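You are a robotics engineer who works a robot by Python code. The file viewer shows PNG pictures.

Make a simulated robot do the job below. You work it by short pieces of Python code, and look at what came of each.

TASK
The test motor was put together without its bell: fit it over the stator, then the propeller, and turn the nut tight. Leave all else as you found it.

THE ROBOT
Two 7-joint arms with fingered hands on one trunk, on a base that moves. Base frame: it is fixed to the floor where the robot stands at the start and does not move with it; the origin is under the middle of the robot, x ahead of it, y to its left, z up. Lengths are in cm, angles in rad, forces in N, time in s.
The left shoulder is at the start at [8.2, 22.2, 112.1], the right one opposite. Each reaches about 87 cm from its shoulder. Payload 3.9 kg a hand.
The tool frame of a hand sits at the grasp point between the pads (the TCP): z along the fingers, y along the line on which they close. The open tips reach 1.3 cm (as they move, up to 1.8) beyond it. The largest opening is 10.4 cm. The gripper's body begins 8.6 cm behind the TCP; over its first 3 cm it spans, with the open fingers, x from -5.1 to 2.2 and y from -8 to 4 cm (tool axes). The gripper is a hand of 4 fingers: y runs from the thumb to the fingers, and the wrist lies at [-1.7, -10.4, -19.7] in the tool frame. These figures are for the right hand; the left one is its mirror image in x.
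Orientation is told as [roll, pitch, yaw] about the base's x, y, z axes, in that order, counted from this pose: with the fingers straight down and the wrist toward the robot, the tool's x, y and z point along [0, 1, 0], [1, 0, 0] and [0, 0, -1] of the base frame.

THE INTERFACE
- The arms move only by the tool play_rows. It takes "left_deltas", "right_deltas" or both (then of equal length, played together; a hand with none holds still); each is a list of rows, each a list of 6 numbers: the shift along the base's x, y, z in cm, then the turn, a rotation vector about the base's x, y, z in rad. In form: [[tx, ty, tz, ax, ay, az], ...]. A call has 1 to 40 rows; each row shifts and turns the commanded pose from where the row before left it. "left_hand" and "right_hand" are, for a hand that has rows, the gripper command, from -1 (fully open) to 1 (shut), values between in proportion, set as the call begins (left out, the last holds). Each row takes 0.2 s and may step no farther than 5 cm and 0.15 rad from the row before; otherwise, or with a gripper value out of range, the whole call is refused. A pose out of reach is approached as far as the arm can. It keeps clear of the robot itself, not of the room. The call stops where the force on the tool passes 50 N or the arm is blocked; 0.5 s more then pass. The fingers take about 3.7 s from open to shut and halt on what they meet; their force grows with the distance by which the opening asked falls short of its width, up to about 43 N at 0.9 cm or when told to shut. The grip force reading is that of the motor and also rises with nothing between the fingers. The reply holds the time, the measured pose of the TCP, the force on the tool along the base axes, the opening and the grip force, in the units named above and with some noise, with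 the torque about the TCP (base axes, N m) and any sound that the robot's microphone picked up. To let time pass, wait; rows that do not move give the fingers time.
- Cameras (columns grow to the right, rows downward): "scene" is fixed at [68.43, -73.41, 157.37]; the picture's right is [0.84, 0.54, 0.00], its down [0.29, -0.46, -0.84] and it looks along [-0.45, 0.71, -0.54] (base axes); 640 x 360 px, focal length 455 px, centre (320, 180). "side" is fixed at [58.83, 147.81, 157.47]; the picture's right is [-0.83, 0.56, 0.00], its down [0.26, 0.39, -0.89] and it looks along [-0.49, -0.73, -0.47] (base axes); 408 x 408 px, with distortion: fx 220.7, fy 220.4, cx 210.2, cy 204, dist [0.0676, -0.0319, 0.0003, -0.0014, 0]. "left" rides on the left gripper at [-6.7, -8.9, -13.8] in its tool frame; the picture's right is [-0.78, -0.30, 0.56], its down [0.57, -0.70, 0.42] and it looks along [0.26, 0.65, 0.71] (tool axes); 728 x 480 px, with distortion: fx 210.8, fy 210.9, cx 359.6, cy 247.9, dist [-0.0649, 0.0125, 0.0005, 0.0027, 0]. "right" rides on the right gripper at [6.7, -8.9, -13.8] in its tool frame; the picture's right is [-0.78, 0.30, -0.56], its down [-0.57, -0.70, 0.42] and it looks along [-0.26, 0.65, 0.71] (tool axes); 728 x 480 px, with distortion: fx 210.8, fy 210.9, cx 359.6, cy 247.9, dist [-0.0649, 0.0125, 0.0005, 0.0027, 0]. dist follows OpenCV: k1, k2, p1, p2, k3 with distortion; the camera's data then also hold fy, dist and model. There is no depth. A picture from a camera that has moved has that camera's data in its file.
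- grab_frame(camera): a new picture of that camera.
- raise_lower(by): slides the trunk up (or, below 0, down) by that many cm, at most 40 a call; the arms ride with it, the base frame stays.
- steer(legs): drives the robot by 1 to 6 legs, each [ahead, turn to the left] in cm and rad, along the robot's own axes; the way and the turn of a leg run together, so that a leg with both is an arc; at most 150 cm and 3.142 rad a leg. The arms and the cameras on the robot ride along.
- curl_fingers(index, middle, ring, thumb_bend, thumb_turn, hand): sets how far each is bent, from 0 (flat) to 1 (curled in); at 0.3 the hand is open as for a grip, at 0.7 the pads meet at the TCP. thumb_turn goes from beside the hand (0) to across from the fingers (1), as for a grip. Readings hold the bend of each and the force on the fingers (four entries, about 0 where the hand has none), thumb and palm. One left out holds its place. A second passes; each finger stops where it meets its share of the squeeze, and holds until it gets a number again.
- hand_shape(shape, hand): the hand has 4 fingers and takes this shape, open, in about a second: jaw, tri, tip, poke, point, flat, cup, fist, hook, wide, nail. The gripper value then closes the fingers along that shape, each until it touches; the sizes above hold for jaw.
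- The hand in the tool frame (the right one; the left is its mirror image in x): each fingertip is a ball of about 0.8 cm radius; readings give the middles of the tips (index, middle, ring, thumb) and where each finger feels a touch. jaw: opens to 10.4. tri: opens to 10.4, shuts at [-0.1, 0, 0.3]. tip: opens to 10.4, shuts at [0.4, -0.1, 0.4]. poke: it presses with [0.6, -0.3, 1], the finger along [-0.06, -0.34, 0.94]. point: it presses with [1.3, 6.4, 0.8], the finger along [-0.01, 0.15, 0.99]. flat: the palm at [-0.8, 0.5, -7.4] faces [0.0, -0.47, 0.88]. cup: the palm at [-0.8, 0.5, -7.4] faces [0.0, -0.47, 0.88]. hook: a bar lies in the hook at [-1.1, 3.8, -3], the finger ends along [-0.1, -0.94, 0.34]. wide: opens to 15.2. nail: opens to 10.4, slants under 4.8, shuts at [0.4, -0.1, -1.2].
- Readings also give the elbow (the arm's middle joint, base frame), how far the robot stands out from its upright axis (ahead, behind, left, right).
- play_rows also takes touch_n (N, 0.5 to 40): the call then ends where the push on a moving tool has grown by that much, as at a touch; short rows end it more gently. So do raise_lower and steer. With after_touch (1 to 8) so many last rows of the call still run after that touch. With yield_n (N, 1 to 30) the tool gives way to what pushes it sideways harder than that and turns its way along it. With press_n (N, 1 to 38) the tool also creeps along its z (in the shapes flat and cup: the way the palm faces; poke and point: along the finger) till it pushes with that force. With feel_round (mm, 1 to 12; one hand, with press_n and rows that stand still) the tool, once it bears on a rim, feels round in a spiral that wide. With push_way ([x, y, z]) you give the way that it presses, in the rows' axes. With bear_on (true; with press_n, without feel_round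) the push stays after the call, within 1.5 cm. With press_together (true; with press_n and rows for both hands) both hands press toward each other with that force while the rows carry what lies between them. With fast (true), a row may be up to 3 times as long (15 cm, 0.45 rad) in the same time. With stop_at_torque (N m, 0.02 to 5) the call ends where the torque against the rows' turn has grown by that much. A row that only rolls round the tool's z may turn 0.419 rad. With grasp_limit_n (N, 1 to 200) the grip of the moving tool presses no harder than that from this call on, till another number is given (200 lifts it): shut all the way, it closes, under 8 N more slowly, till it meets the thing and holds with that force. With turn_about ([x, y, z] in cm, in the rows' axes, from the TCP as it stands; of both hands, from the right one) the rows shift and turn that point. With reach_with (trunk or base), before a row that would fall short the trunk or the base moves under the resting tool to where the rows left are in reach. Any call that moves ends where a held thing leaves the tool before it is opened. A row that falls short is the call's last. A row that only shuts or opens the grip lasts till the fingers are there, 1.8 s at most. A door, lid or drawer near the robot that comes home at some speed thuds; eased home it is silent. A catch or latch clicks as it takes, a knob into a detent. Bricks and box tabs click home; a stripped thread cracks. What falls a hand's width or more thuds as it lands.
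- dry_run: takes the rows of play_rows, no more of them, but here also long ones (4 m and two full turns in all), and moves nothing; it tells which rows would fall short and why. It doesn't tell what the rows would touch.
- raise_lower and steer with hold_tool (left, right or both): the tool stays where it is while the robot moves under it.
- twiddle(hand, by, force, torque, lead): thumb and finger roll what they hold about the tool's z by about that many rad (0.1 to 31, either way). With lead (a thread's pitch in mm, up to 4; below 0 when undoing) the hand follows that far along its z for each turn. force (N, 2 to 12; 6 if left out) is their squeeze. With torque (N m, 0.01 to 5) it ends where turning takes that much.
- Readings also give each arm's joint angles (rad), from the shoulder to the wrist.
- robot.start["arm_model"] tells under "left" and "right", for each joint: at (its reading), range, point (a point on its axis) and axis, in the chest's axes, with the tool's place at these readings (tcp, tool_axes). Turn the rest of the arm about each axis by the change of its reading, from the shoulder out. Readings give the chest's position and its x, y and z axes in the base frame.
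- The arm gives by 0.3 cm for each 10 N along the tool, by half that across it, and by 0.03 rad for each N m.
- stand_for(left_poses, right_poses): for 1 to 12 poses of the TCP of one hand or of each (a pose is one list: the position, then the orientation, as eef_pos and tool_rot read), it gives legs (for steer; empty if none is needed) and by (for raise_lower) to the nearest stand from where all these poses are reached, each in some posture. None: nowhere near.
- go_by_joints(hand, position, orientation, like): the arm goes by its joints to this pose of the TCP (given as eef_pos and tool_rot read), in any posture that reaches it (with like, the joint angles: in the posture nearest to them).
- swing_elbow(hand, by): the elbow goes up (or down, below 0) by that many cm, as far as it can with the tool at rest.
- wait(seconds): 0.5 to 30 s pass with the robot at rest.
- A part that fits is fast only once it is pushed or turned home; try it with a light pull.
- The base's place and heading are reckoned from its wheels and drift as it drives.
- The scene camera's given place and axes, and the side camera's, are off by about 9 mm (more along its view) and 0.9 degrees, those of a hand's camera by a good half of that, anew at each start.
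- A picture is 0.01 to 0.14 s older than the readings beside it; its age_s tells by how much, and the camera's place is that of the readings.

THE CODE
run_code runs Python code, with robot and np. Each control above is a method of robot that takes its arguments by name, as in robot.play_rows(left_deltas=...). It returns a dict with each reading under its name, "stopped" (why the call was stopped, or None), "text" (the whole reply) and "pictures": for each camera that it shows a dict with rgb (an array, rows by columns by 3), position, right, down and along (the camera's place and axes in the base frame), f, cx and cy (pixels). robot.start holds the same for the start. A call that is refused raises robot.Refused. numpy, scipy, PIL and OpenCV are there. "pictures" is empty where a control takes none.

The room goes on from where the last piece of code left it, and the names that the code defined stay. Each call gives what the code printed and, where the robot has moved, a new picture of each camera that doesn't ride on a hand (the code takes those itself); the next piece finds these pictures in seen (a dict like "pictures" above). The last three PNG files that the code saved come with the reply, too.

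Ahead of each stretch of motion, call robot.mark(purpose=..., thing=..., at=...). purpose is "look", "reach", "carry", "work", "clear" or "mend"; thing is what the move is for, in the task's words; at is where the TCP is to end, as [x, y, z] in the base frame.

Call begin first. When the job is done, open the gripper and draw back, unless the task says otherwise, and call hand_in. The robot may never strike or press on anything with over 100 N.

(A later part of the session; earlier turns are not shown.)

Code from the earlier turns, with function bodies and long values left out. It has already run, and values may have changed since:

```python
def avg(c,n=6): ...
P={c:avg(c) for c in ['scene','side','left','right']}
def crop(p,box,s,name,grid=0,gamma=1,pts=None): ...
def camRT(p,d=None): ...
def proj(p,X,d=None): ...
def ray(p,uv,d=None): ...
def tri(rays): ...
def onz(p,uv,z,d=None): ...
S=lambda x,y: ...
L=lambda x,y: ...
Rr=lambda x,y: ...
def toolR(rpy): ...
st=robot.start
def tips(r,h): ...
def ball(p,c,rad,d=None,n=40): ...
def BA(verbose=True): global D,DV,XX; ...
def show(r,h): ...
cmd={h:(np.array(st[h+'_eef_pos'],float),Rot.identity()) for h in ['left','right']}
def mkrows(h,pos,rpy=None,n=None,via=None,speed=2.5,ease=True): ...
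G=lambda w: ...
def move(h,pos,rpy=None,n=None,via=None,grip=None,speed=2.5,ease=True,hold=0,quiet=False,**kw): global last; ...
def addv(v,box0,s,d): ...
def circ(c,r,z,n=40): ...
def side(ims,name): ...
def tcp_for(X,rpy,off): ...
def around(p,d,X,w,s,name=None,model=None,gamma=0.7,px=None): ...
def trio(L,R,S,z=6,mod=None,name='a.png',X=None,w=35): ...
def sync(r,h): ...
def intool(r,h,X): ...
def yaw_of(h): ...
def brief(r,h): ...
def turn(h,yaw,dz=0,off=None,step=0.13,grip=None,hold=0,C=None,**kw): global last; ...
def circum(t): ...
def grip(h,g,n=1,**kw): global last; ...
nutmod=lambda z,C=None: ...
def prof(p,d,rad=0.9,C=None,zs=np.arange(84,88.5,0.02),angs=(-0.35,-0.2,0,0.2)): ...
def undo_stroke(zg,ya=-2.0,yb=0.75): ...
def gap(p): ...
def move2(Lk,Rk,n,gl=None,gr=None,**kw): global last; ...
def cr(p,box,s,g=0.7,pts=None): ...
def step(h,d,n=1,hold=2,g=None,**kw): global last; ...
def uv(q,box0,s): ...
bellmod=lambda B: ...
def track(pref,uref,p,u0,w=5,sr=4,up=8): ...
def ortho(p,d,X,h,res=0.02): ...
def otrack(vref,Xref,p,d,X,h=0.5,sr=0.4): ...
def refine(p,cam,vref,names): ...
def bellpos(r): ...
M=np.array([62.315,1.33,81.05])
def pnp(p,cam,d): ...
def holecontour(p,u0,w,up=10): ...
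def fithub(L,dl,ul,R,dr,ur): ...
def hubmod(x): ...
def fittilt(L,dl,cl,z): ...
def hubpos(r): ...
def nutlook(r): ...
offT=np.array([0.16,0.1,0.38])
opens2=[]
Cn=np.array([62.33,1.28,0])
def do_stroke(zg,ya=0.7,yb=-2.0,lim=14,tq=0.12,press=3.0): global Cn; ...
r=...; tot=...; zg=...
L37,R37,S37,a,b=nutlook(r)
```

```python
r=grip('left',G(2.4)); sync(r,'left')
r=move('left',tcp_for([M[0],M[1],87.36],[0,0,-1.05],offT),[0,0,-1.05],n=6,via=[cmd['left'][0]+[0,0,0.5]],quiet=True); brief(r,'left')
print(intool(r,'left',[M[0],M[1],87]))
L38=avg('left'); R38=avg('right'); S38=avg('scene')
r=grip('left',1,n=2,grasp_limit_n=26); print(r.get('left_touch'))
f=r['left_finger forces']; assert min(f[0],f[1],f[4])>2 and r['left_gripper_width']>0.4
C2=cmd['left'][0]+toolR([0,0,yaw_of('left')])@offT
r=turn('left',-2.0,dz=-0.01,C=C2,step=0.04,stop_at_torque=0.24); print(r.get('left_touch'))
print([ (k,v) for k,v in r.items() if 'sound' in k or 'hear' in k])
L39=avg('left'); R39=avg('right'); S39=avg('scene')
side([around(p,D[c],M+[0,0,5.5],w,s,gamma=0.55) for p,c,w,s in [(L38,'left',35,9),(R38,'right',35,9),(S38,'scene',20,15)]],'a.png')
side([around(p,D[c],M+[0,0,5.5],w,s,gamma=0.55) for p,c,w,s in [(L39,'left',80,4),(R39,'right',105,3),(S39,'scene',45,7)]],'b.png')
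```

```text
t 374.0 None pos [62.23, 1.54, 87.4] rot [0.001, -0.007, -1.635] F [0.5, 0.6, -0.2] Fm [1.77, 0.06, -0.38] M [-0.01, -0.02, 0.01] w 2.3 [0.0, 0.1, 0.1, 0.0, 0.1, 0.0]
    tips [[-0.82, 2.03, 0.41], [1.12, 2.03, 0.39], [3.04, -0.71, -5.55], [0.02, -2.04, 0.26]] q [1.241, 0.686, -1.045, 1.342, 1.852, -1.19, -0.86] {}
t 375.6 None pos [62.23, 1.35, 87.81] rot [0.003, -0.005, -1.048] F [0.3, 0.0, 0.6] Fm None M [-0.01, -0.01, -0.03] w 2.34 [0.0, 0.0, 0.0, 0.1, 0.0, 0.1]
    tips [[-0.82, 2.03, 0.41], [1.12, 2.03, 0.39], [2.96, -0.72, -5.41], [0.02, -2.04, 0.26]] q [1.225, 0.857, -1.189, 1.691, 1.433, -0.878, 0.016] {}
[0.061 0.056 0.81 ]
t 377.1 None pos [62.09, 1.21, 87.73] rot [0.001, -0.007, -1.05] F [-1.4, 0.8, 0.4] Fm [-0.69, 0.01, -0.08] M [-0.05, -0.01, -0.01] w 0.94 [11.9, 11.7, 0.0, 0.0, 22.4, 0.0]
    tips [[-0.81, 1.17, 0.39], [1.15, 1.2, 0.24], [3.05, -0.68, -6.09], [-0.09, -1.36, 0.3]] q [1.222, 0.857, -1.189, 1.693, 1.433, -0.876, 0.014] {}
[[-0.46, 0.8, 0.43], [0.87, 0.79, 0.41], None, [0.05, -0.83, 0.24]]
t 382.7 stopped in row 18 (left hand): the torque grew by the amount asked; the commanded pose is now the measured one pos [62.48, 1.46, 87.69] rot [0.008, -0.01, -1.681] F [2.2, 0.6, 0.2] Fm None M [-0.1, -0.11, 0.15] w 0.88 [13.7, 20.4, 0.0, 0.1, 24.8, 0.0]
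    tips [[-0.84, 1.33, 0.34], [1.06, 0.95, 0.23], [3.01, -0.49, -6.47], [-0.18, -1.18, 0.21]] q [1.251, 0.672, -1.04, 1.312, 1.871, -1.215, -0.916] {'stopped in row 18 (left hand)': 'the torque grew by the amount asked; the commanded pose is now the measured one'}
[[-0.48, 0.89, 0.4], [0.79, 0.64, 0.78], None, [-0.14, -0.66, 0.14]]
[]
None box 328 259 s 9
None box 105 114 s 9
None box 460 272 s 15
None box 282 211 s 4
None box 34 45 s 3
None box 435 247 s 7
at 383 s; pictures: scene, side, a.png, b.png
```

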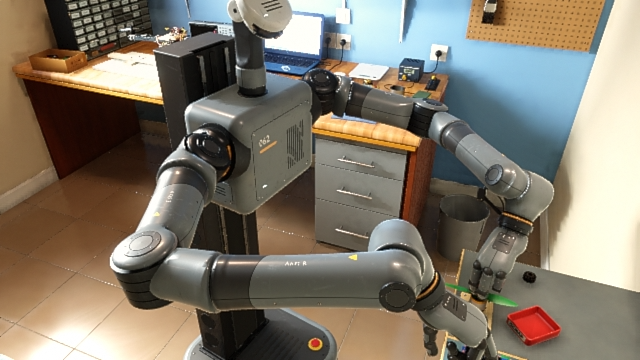

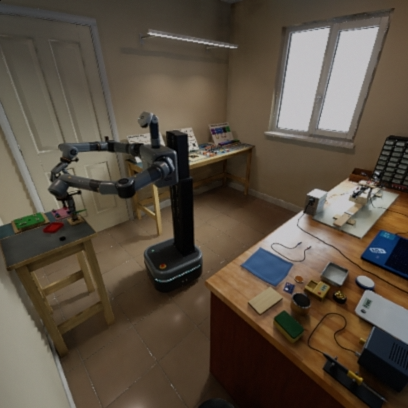

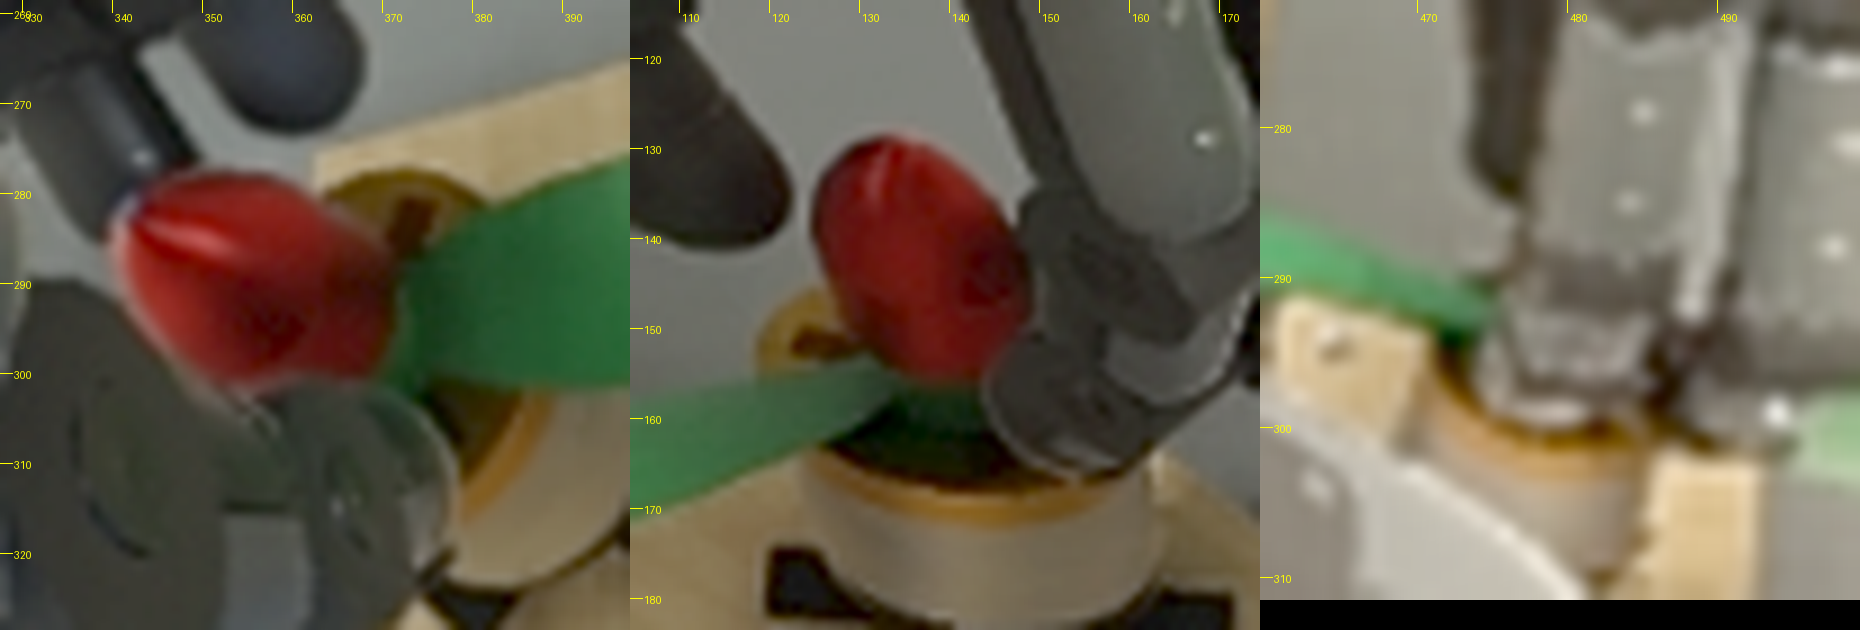

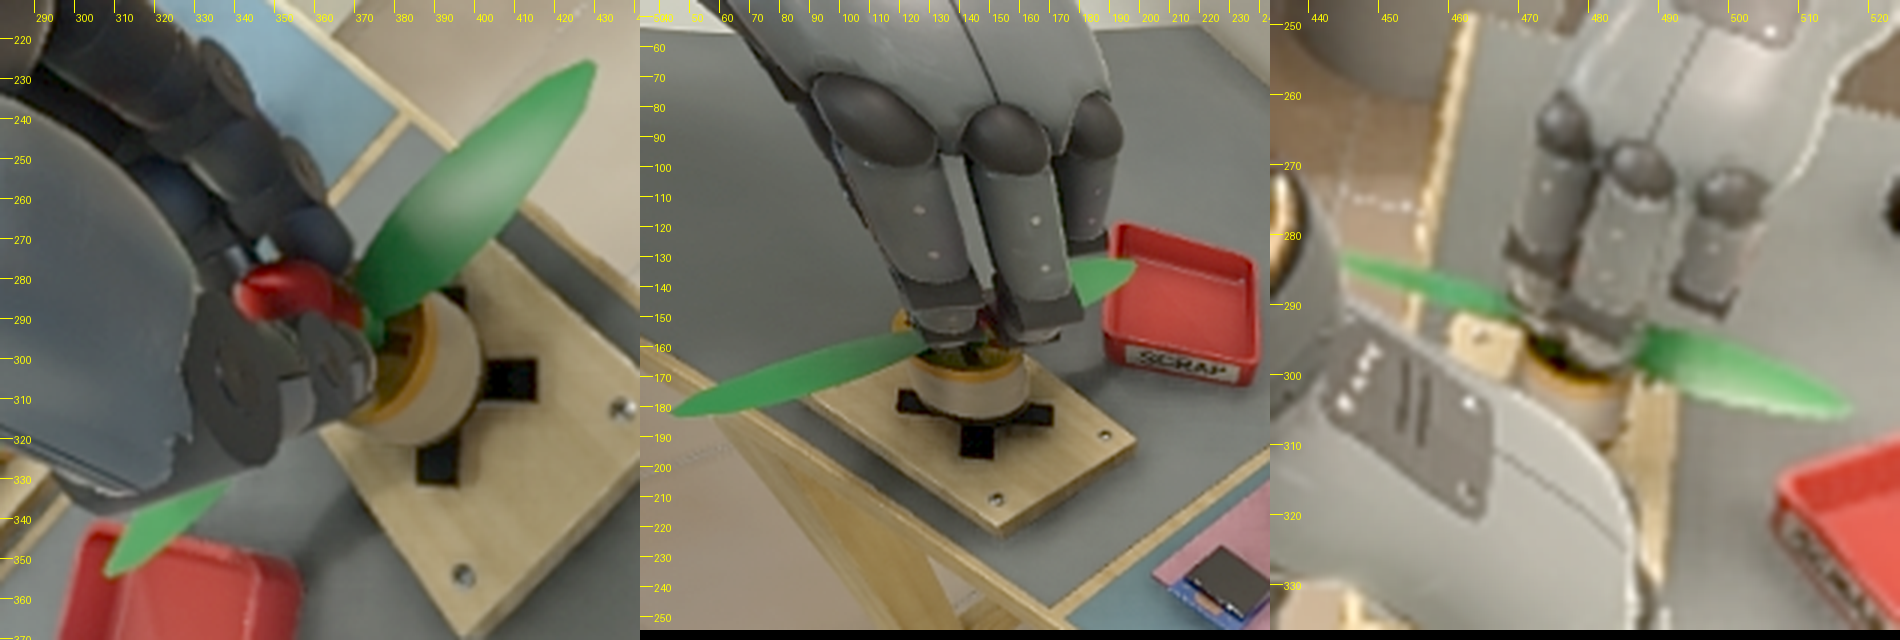

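```python
print(r['text'][-300:])
r=grip('left',1,n=2,grasp_limit_n=36); print(r.get('left_touch'))
off2=np.array([0.0,0.17,0.38])
C2=cmd['left'][0]+toolR([0,0,yaw_of('left')])@off2
m0=r['left_moment'][2]; tq=float(np.clip(0.35-m0,0.15,0.28)); print('tq',tq)
r=turn('left',-2.08,off=off2,C=C2,step=0.035,stop_at_torque=tq); print(r.get('left_touch')); print(r['text'][-300:])
L40=avg('left'); R40=avg('right'); S40=avg('scene')
side([around(p,D[c],M+[0,0,5.5],w,s,gamma=0.55) for p,c,w,s in [(L40,'left',80,4),(R40,'right',105,3),(S40,'scene',45,7)]],'b.png')
```

```text
t x, y, heading: [0.02, -0.22, -0.007]
stands out: [70.1, 23.5, 39.3, 53.3]
chest position: [0.09, 0.02, 111.5]
chest axes: [[1.0, 0.0001, -0.0008], [-0.0001, 1.0, 0.0], [0.0008, 0.0, 1.0]]
stopped in row 18 (left hand): the torque grew by the amount asked; the commanded pose is now the measured one
t 383.3 None pos [62.48, 1.47, 87.69] rot [0.008, -0.01, -1.681] F [2.0, -0.8, -0.5] Fm [2.6, 0.38, 0.09] M [-0.23, -0.13, 0.22] w 0.85 [18.8, 27.6, 0.2, 0.0, 34.6, 0.0]
    tips [[-0.75, 1.19, 0.45], [1.06, 0.95, 0.23], [3.01, -0.49, -6.47], [-0.1, -1.18, 0.2]] q [1.25, 0.672, -1.04, 1.314, 1.871, -1.215, -0.916] {}
[[-0.51, 0.83, 0.29], [0.68, 0.69, 0.84], None, [-0.12, -0.72, 0.1]]
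tq 0.15
t 387.6 None pos [61.98, 0.65, 87.96] rot [0.008, -0.015, -2.087] F [-5.9, -14.0, 0.2] Fm None M [-0.04, 0.01, 0.07] w 0.08 [13.0, 0.0, 0.0, 0.0, 0.0, 0.0]
    tips [[-0.66, 0.4, 0.27], [1.04, 1.12, 0.52], [3.01, -0.49, -6.47], [0.83, 0.73, -0.46]] q [1.33, 0.475, -0.991, 0.983, 1.943, -1.524, -1.367] {}
[[-0.6, 0.09, 0.23], None, None, None]
 allow a turn about the tool's z of: [0.349, -4.014]
trunk travel left (down, up): [-56.7, 37.3]
robot x, y, heading: [0.02, -0.22, -0.007]
stands out: [74.1, 23.5, 33.3, 53.5]
chest position: [-0.04, -0.26, 111.44]
chest axes: [[1.0, 0.0002, 0.0002], [-0.0002, 1.0, 0.0024], [-0.0002, -0.0024, 1.0]]
None box 289 220 s 4
None box 35 43 s 3
None box 435 247 s 7
at 388 s; pictures: scene, side, b.png
```

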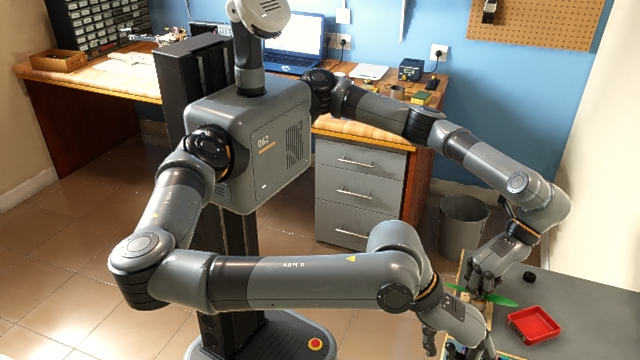

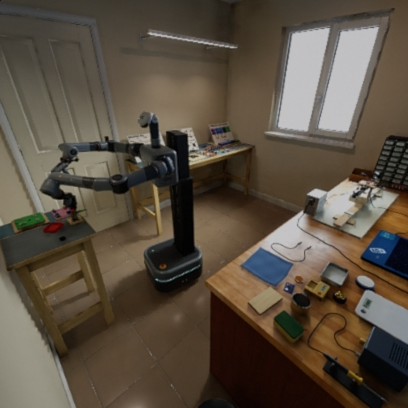

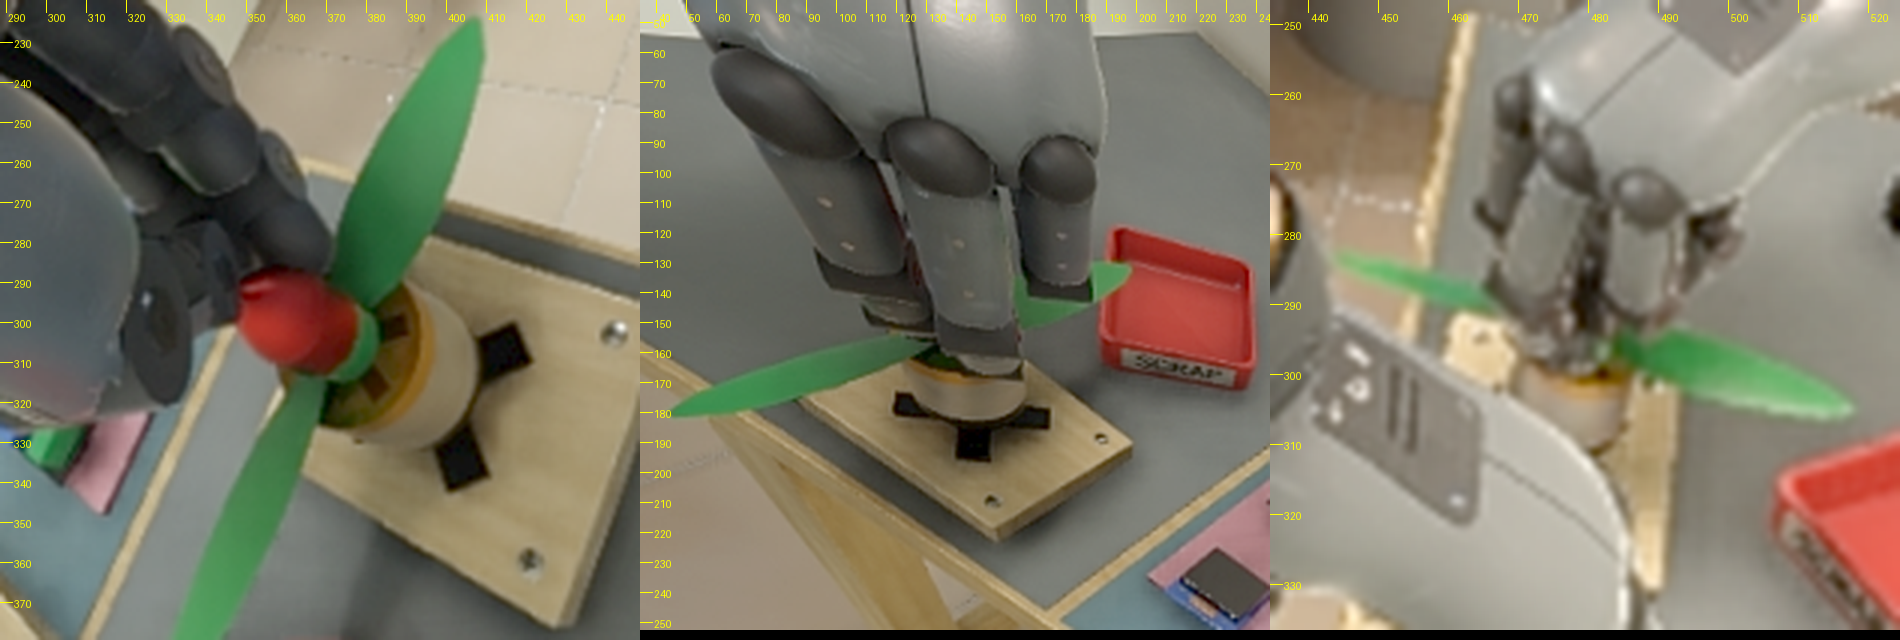

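```python
print([l for l in r['text'].split('\n') if l.split(':')[0] not in st])
robot.mark(purpose='clear',thing='nut',at=[58,22,100])
rows=[[-0.2,-0.33,0,0,0,0]]*3+[[-0.1,-0.2,0.2,0,0,0],[-0.05,-0.1,0.5,0,0,0],[0,0,0.9,0,0,0],[0,0,1.2,0,0,0],[0,0,1.2,0,0,0]]
r=robot.play_rows(left_deltas=rows); brief(r,'left'); sync(r,'left')
L41=avg('left'); R41=avg('right'); S41=avg('scene')
side([around(p,D[c],M+[0,0,5],w,s,gamma=0.55) for p,c,w,s in [(L41,'left',40,8),(R41,'right',40,8),(S41,'scene',23,14)]],'b.png')
```

```text
['left_touch: [[-0.6, 0.09, 0.23], -, -, -]', "left joints allow a turn about the tool's z of: [0.349, -4.014]"]
t 389.2 stopped in row 5 (left hand): the held thing left the tool; the commanded pose is now the measured one pos [61.09, -0.02, 88.06] rot [0.007, -0.009, -2.091] F [-3.5, -1.3, -0.3] Fm None M [-0.02, 0.01, 0.02] w 0.0 [3.9, 0.0, 0.0, 0.0, 0.1, 0.0]
    tips [[-0.59, -0.76, -0.22], [1.11, 1.2, 0.45], [3.01, -0.49, -6.47], [0.71, 0.77, -0.39]] q [1.323, 0.48, -0.993, 1.037, 1.934, -1.511, -1.328] {'stopped in row 5 (left hand)': 'the held thing left the tool; the commanded pose is now the measured one'}
None box 333 275 s 8
None box 100 113 s 8
None box 456 271 s 14
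at 389 s; pictures: scene, side, b.png
```

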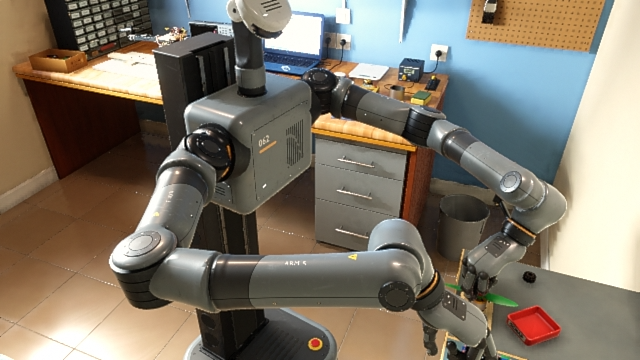

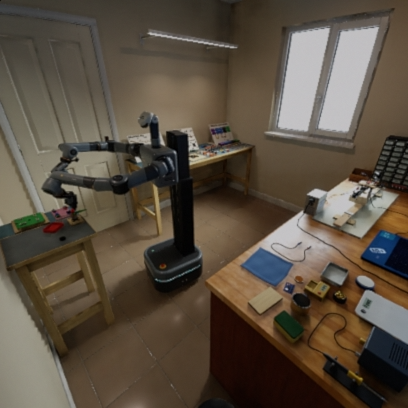

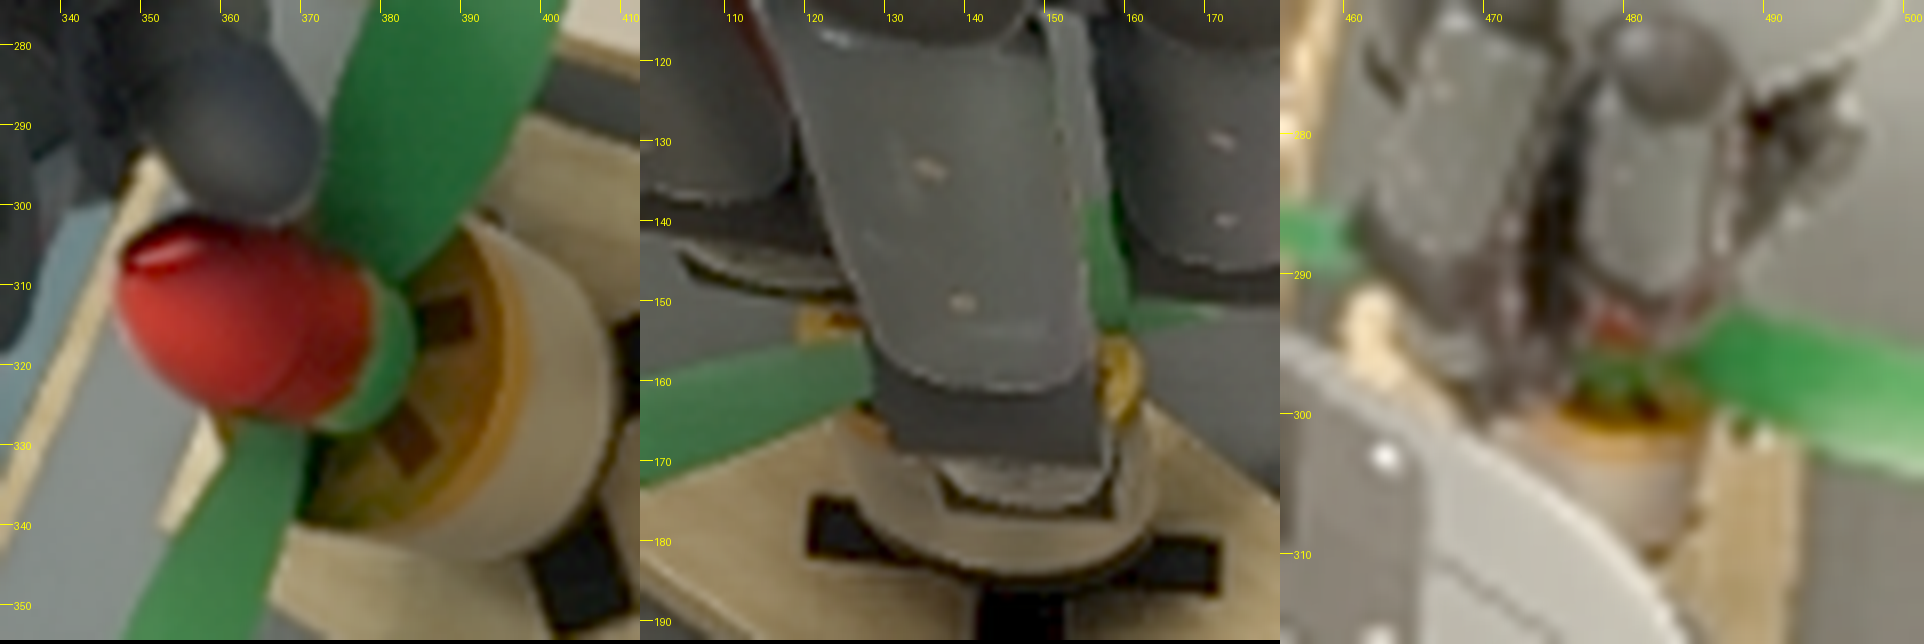

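```python
p=cmd['left'][0]
r=move('left',p+[-0.5,-0.5,4.5],n=5,quiet=True); brief(r,'left')
if r['stopped'] and r['left_eef_pos'][2]<91.5:
    r=move('left',p+[-0.5,-0.5,4.5],n=4,quiet=True); brief(r,'left')
assert r['left_eef_pos'][2]>91.5
r=move('left',[62,16,97],[0,0,-0.3],via=[[60.6,2,97]],n=20,grip=-1,quiet=True,grasp_limit_n=200); brief(r,'left')
L42=avg('left',10); R42=avg('right',10); S42=avg('scene',10); r42=r
a=refine(L42,'left','L1',['s_nr','s_nl','c_nr','c_nl','c_fl','b1']); b=refine(R42,'right','R10',['s_nr','s_nl','c_nr','c_nl','b1'])
md=np.vstack([nutmod(86.36),circ(M,0.77,85.53,24),circ(M,1.8,85.53),circ(M,1.8,83.03)])
side([around(p,d,M+[0,0,5],w,s,gamma=0.55) for p,d,w,s in [(L42,a,40,8),(R42,b,40,8),(S42,D['scene'],23,14)]],'a.png')
side([around(p,d,M+[0,0,5],w,s,gamma=0.55,model=md) for p,d,w,s in [(L42,a,40,8),(R42,b,40,8),(S42,D['scene'],23,14)]],'b.png')
crop(L42,(300,80,700,420),4,'c.png',20,0.7,proj(L42,np.array([XX[k] for k in ['burnt','b1','b2','chip','pink','tape']]+[[68.63,2.81,81.9],[73.4,9.15,81.9],[78.8,5.2,81.9],[73.7,-1.49,81.9]]),a))
```

```text
t 390.7 None pos [60.89, -0.41, 92.68] rot [0.009, -0.006, -2.087] F [0.4, 0.5, -0.8] Fm None M [0.01, -0.03, -0.02] w 0.74 [0.0, 0.0, 0.0, 0.0, 0.1, 0.1]
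    tips [[-0.71, 0.6, 0.47], [1.11, 0.48, 0.47], [3.04, -0.66, -5.37], [0.18, -1.62, -0.17]] q [1.37, 0.508, -0.951, 1.082, 1.948, -1.557, -1.255] {}
t 395.4 None pos [62.39, 16.05, 97.11] rot [0.003, 0.003, -0.297] F [0.3, 0.4, 0.5] Fm None M [-0.01, -0.01, -0.02] w 10.39 [0.1, 0.1, 0.0, 0.0, 0.1, 0.0]
    tips [[-1.19, 5.85, 0.4], [1.02, 5.99, 0.42], [3.04, -0.66, -5.37], [0.02, -5.99, 0.14]] q [1.218, 1.255, -1.105, 1.99, 1.171, -1.082, 0.81] {}
  refine left 5 [ 0.014 -0.026  0.041] res 0.3
  refine right 3 [ 0.003 -0.011  0.005] res 0.09
None box 457 179 s 8
None box 100 113 s 8
None box 456 271 s 14
None box 457 179 s 8
None box 100 113 s 8
None box 456 271 s 14
at 395 s; pictures: scene, side, a.png, b.png, c.png
```

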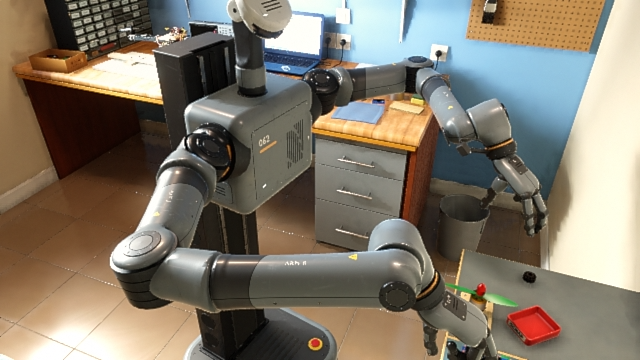

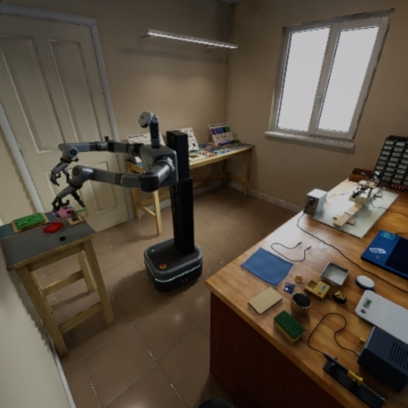

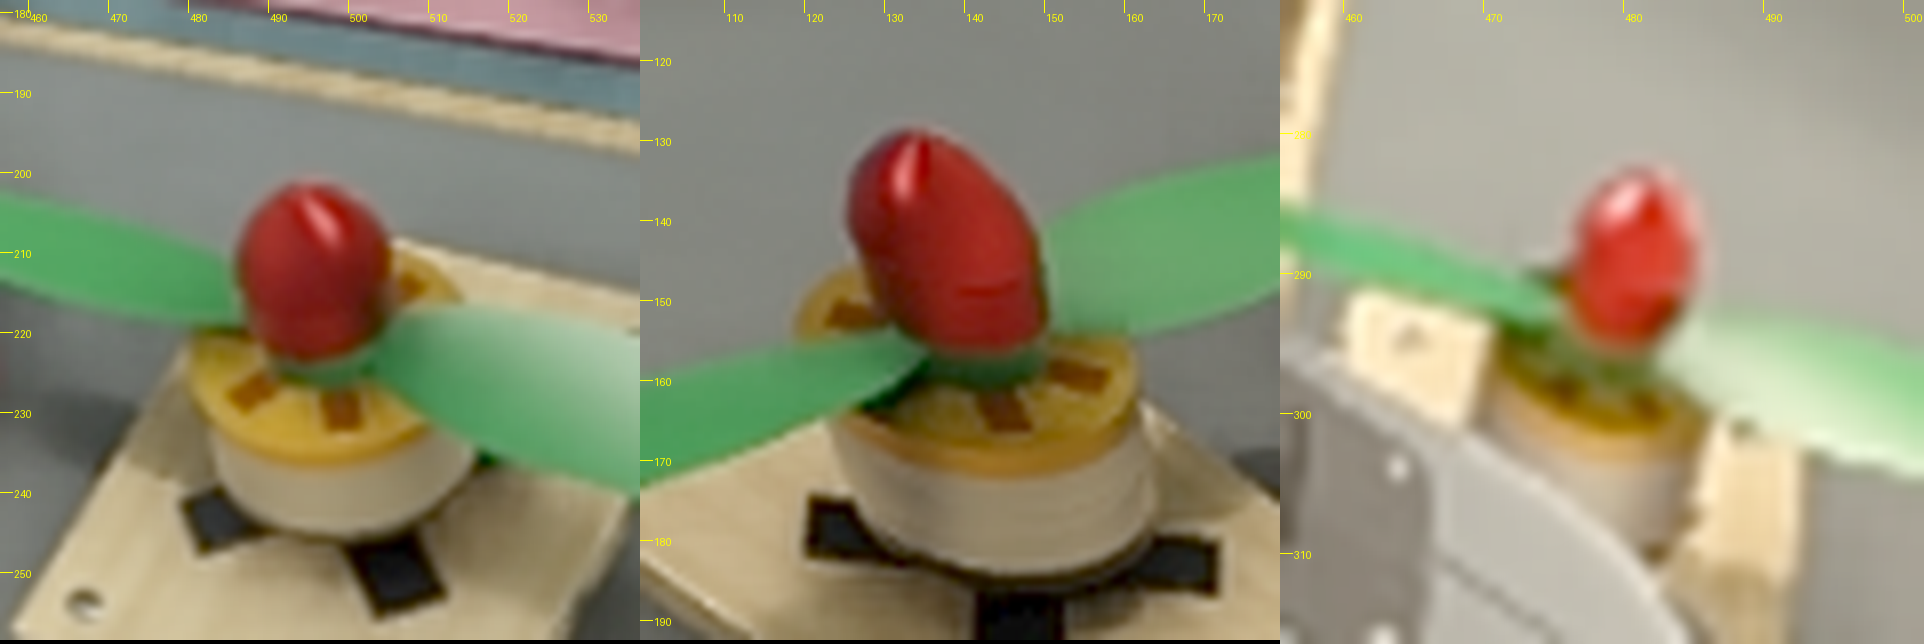

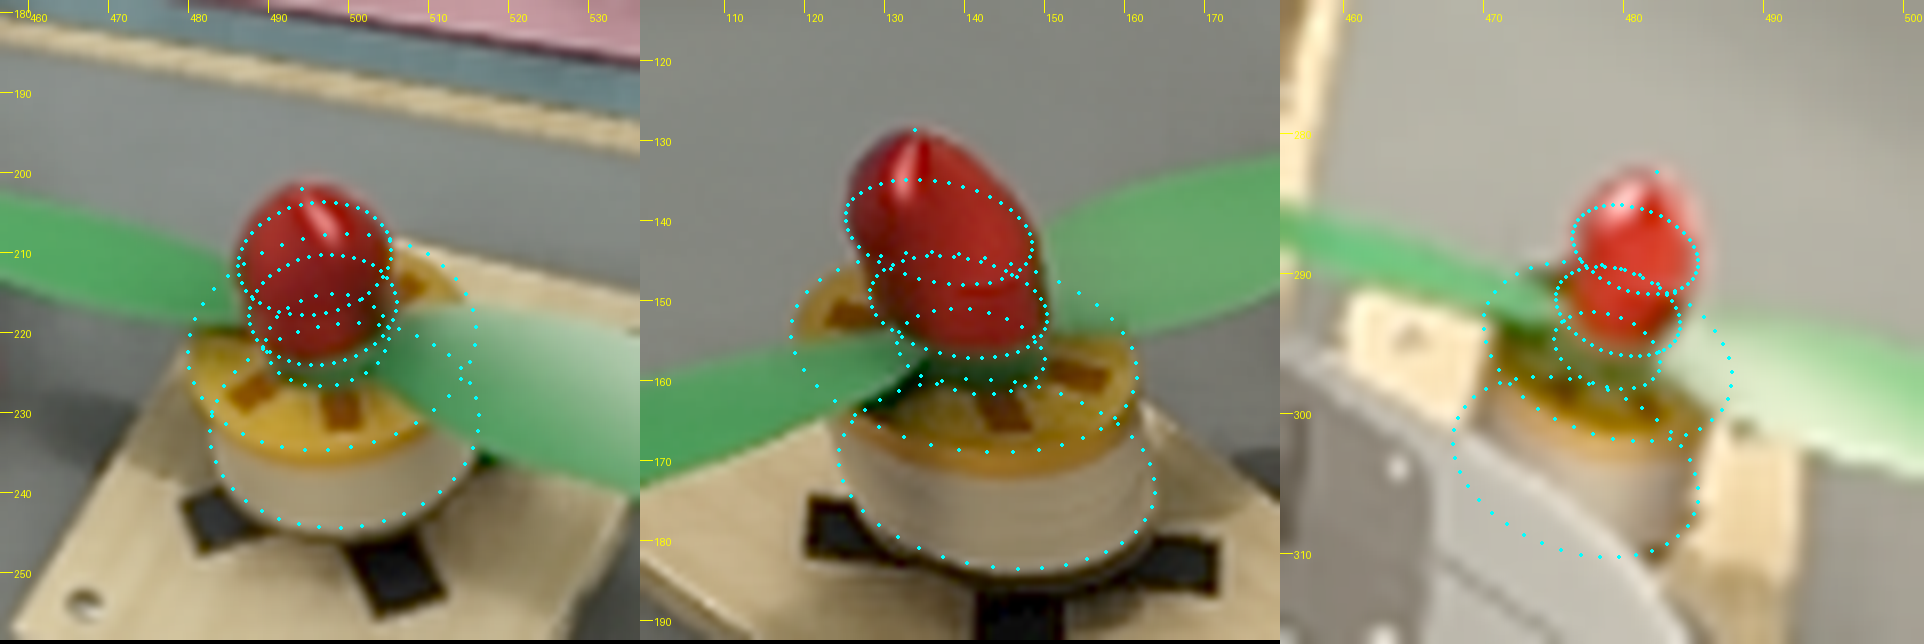

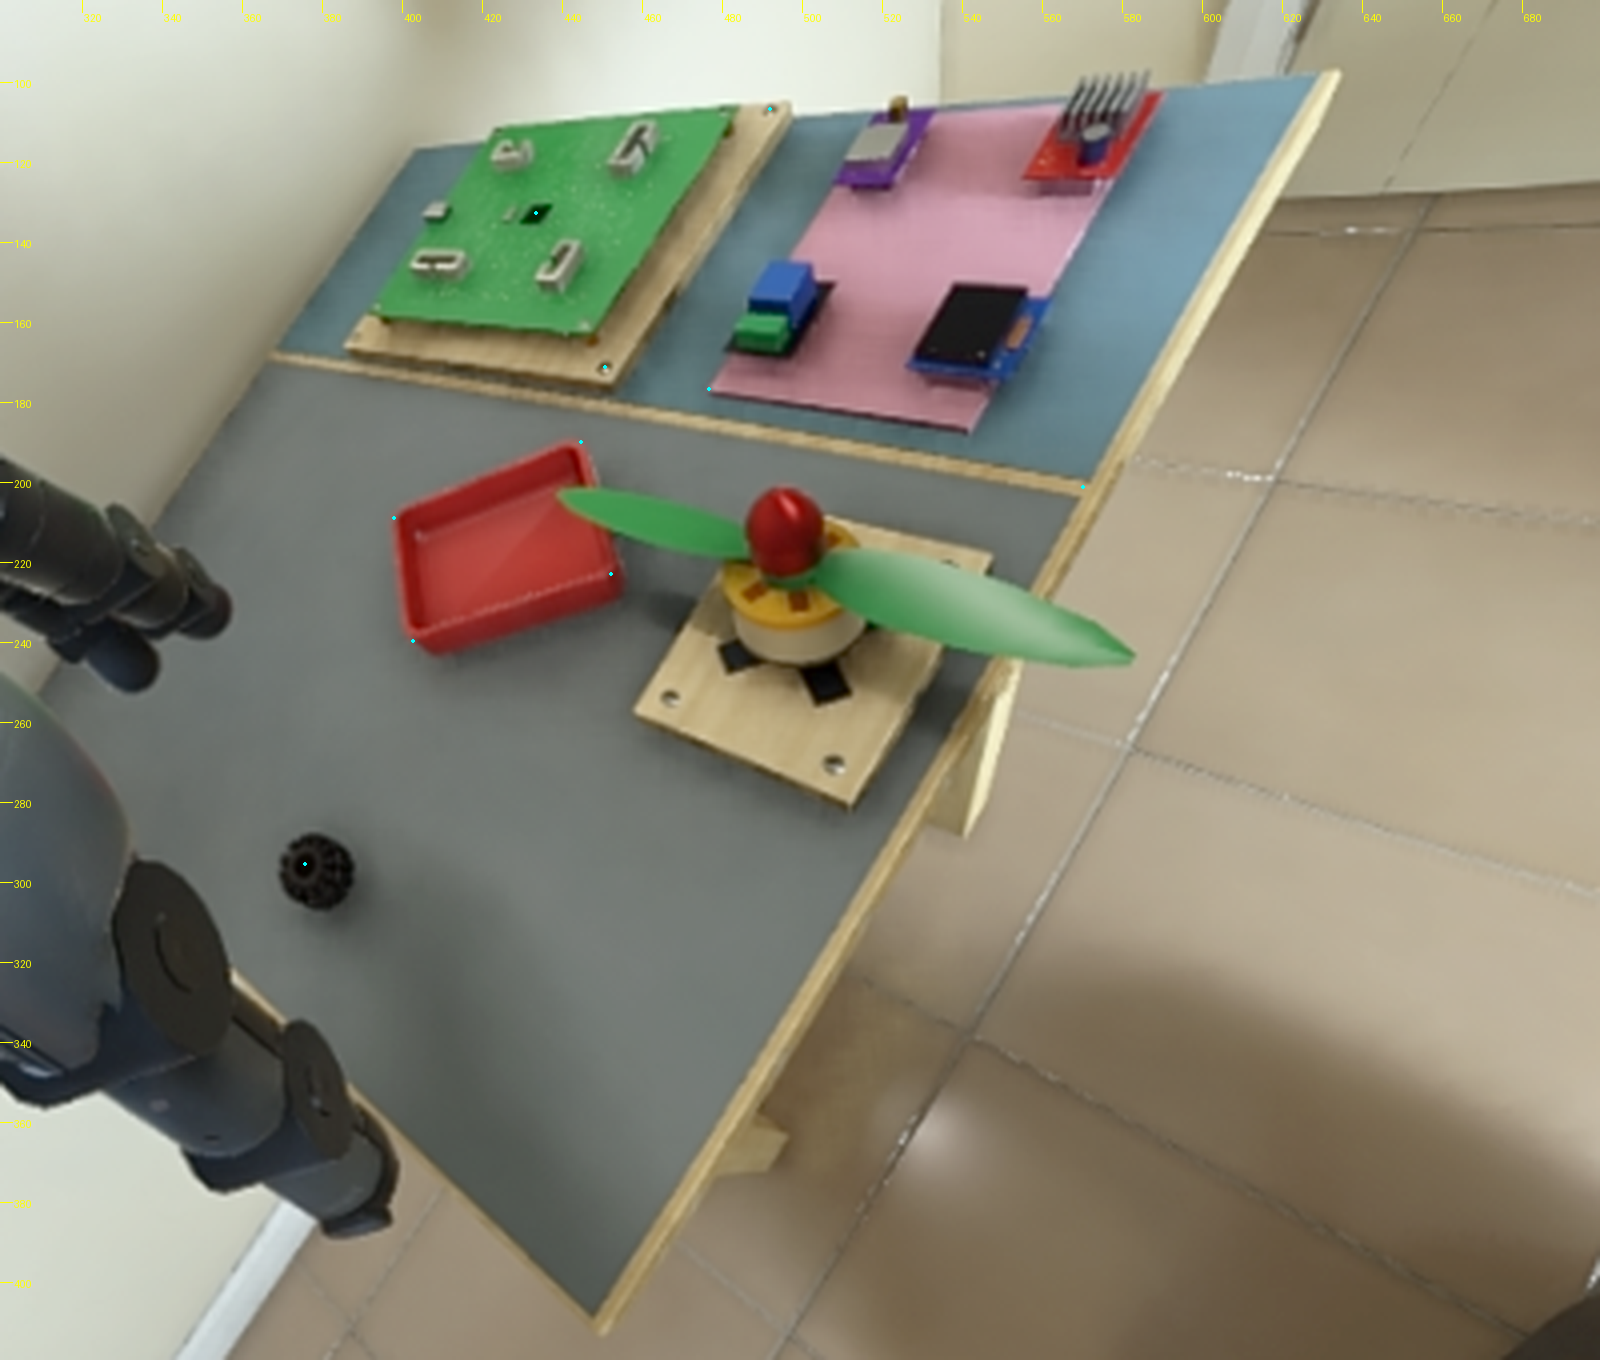

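```python
for nm,u,w in [('nut',(480.6,287.5),3),('tray',(530,322),10),('burnt',(529,276),6)]:
    q,m=track(P['scene'],np.array(u),S42,np.array(u),w=w,sr=2,up=16); print(nm,q-u,round(m,3))
print('px per cm of height',proj(S42,M+[0,0,8],D['scene'])-proj(S42,M+[0,0,7],D['scene']))
print(r['left_eef_pos'],r['left_gripper_width'],r['right_eef_pos'],r['right_gripper_width'])
```

```text
nut [0.    0.062] 0.983
tray [0. 0.] 0.999
burnt [-0.062  0.   ] 0.997
px per cm of height [[ 0.957 -3.459]]
[62.39, 16.05, 97.11] 10.39 [63.28, -25.08, 97.05] 4.21
at 395 s; pictures: none, as the robot has not moved
```

Request:
hand_in()

```text
Handed in.
```

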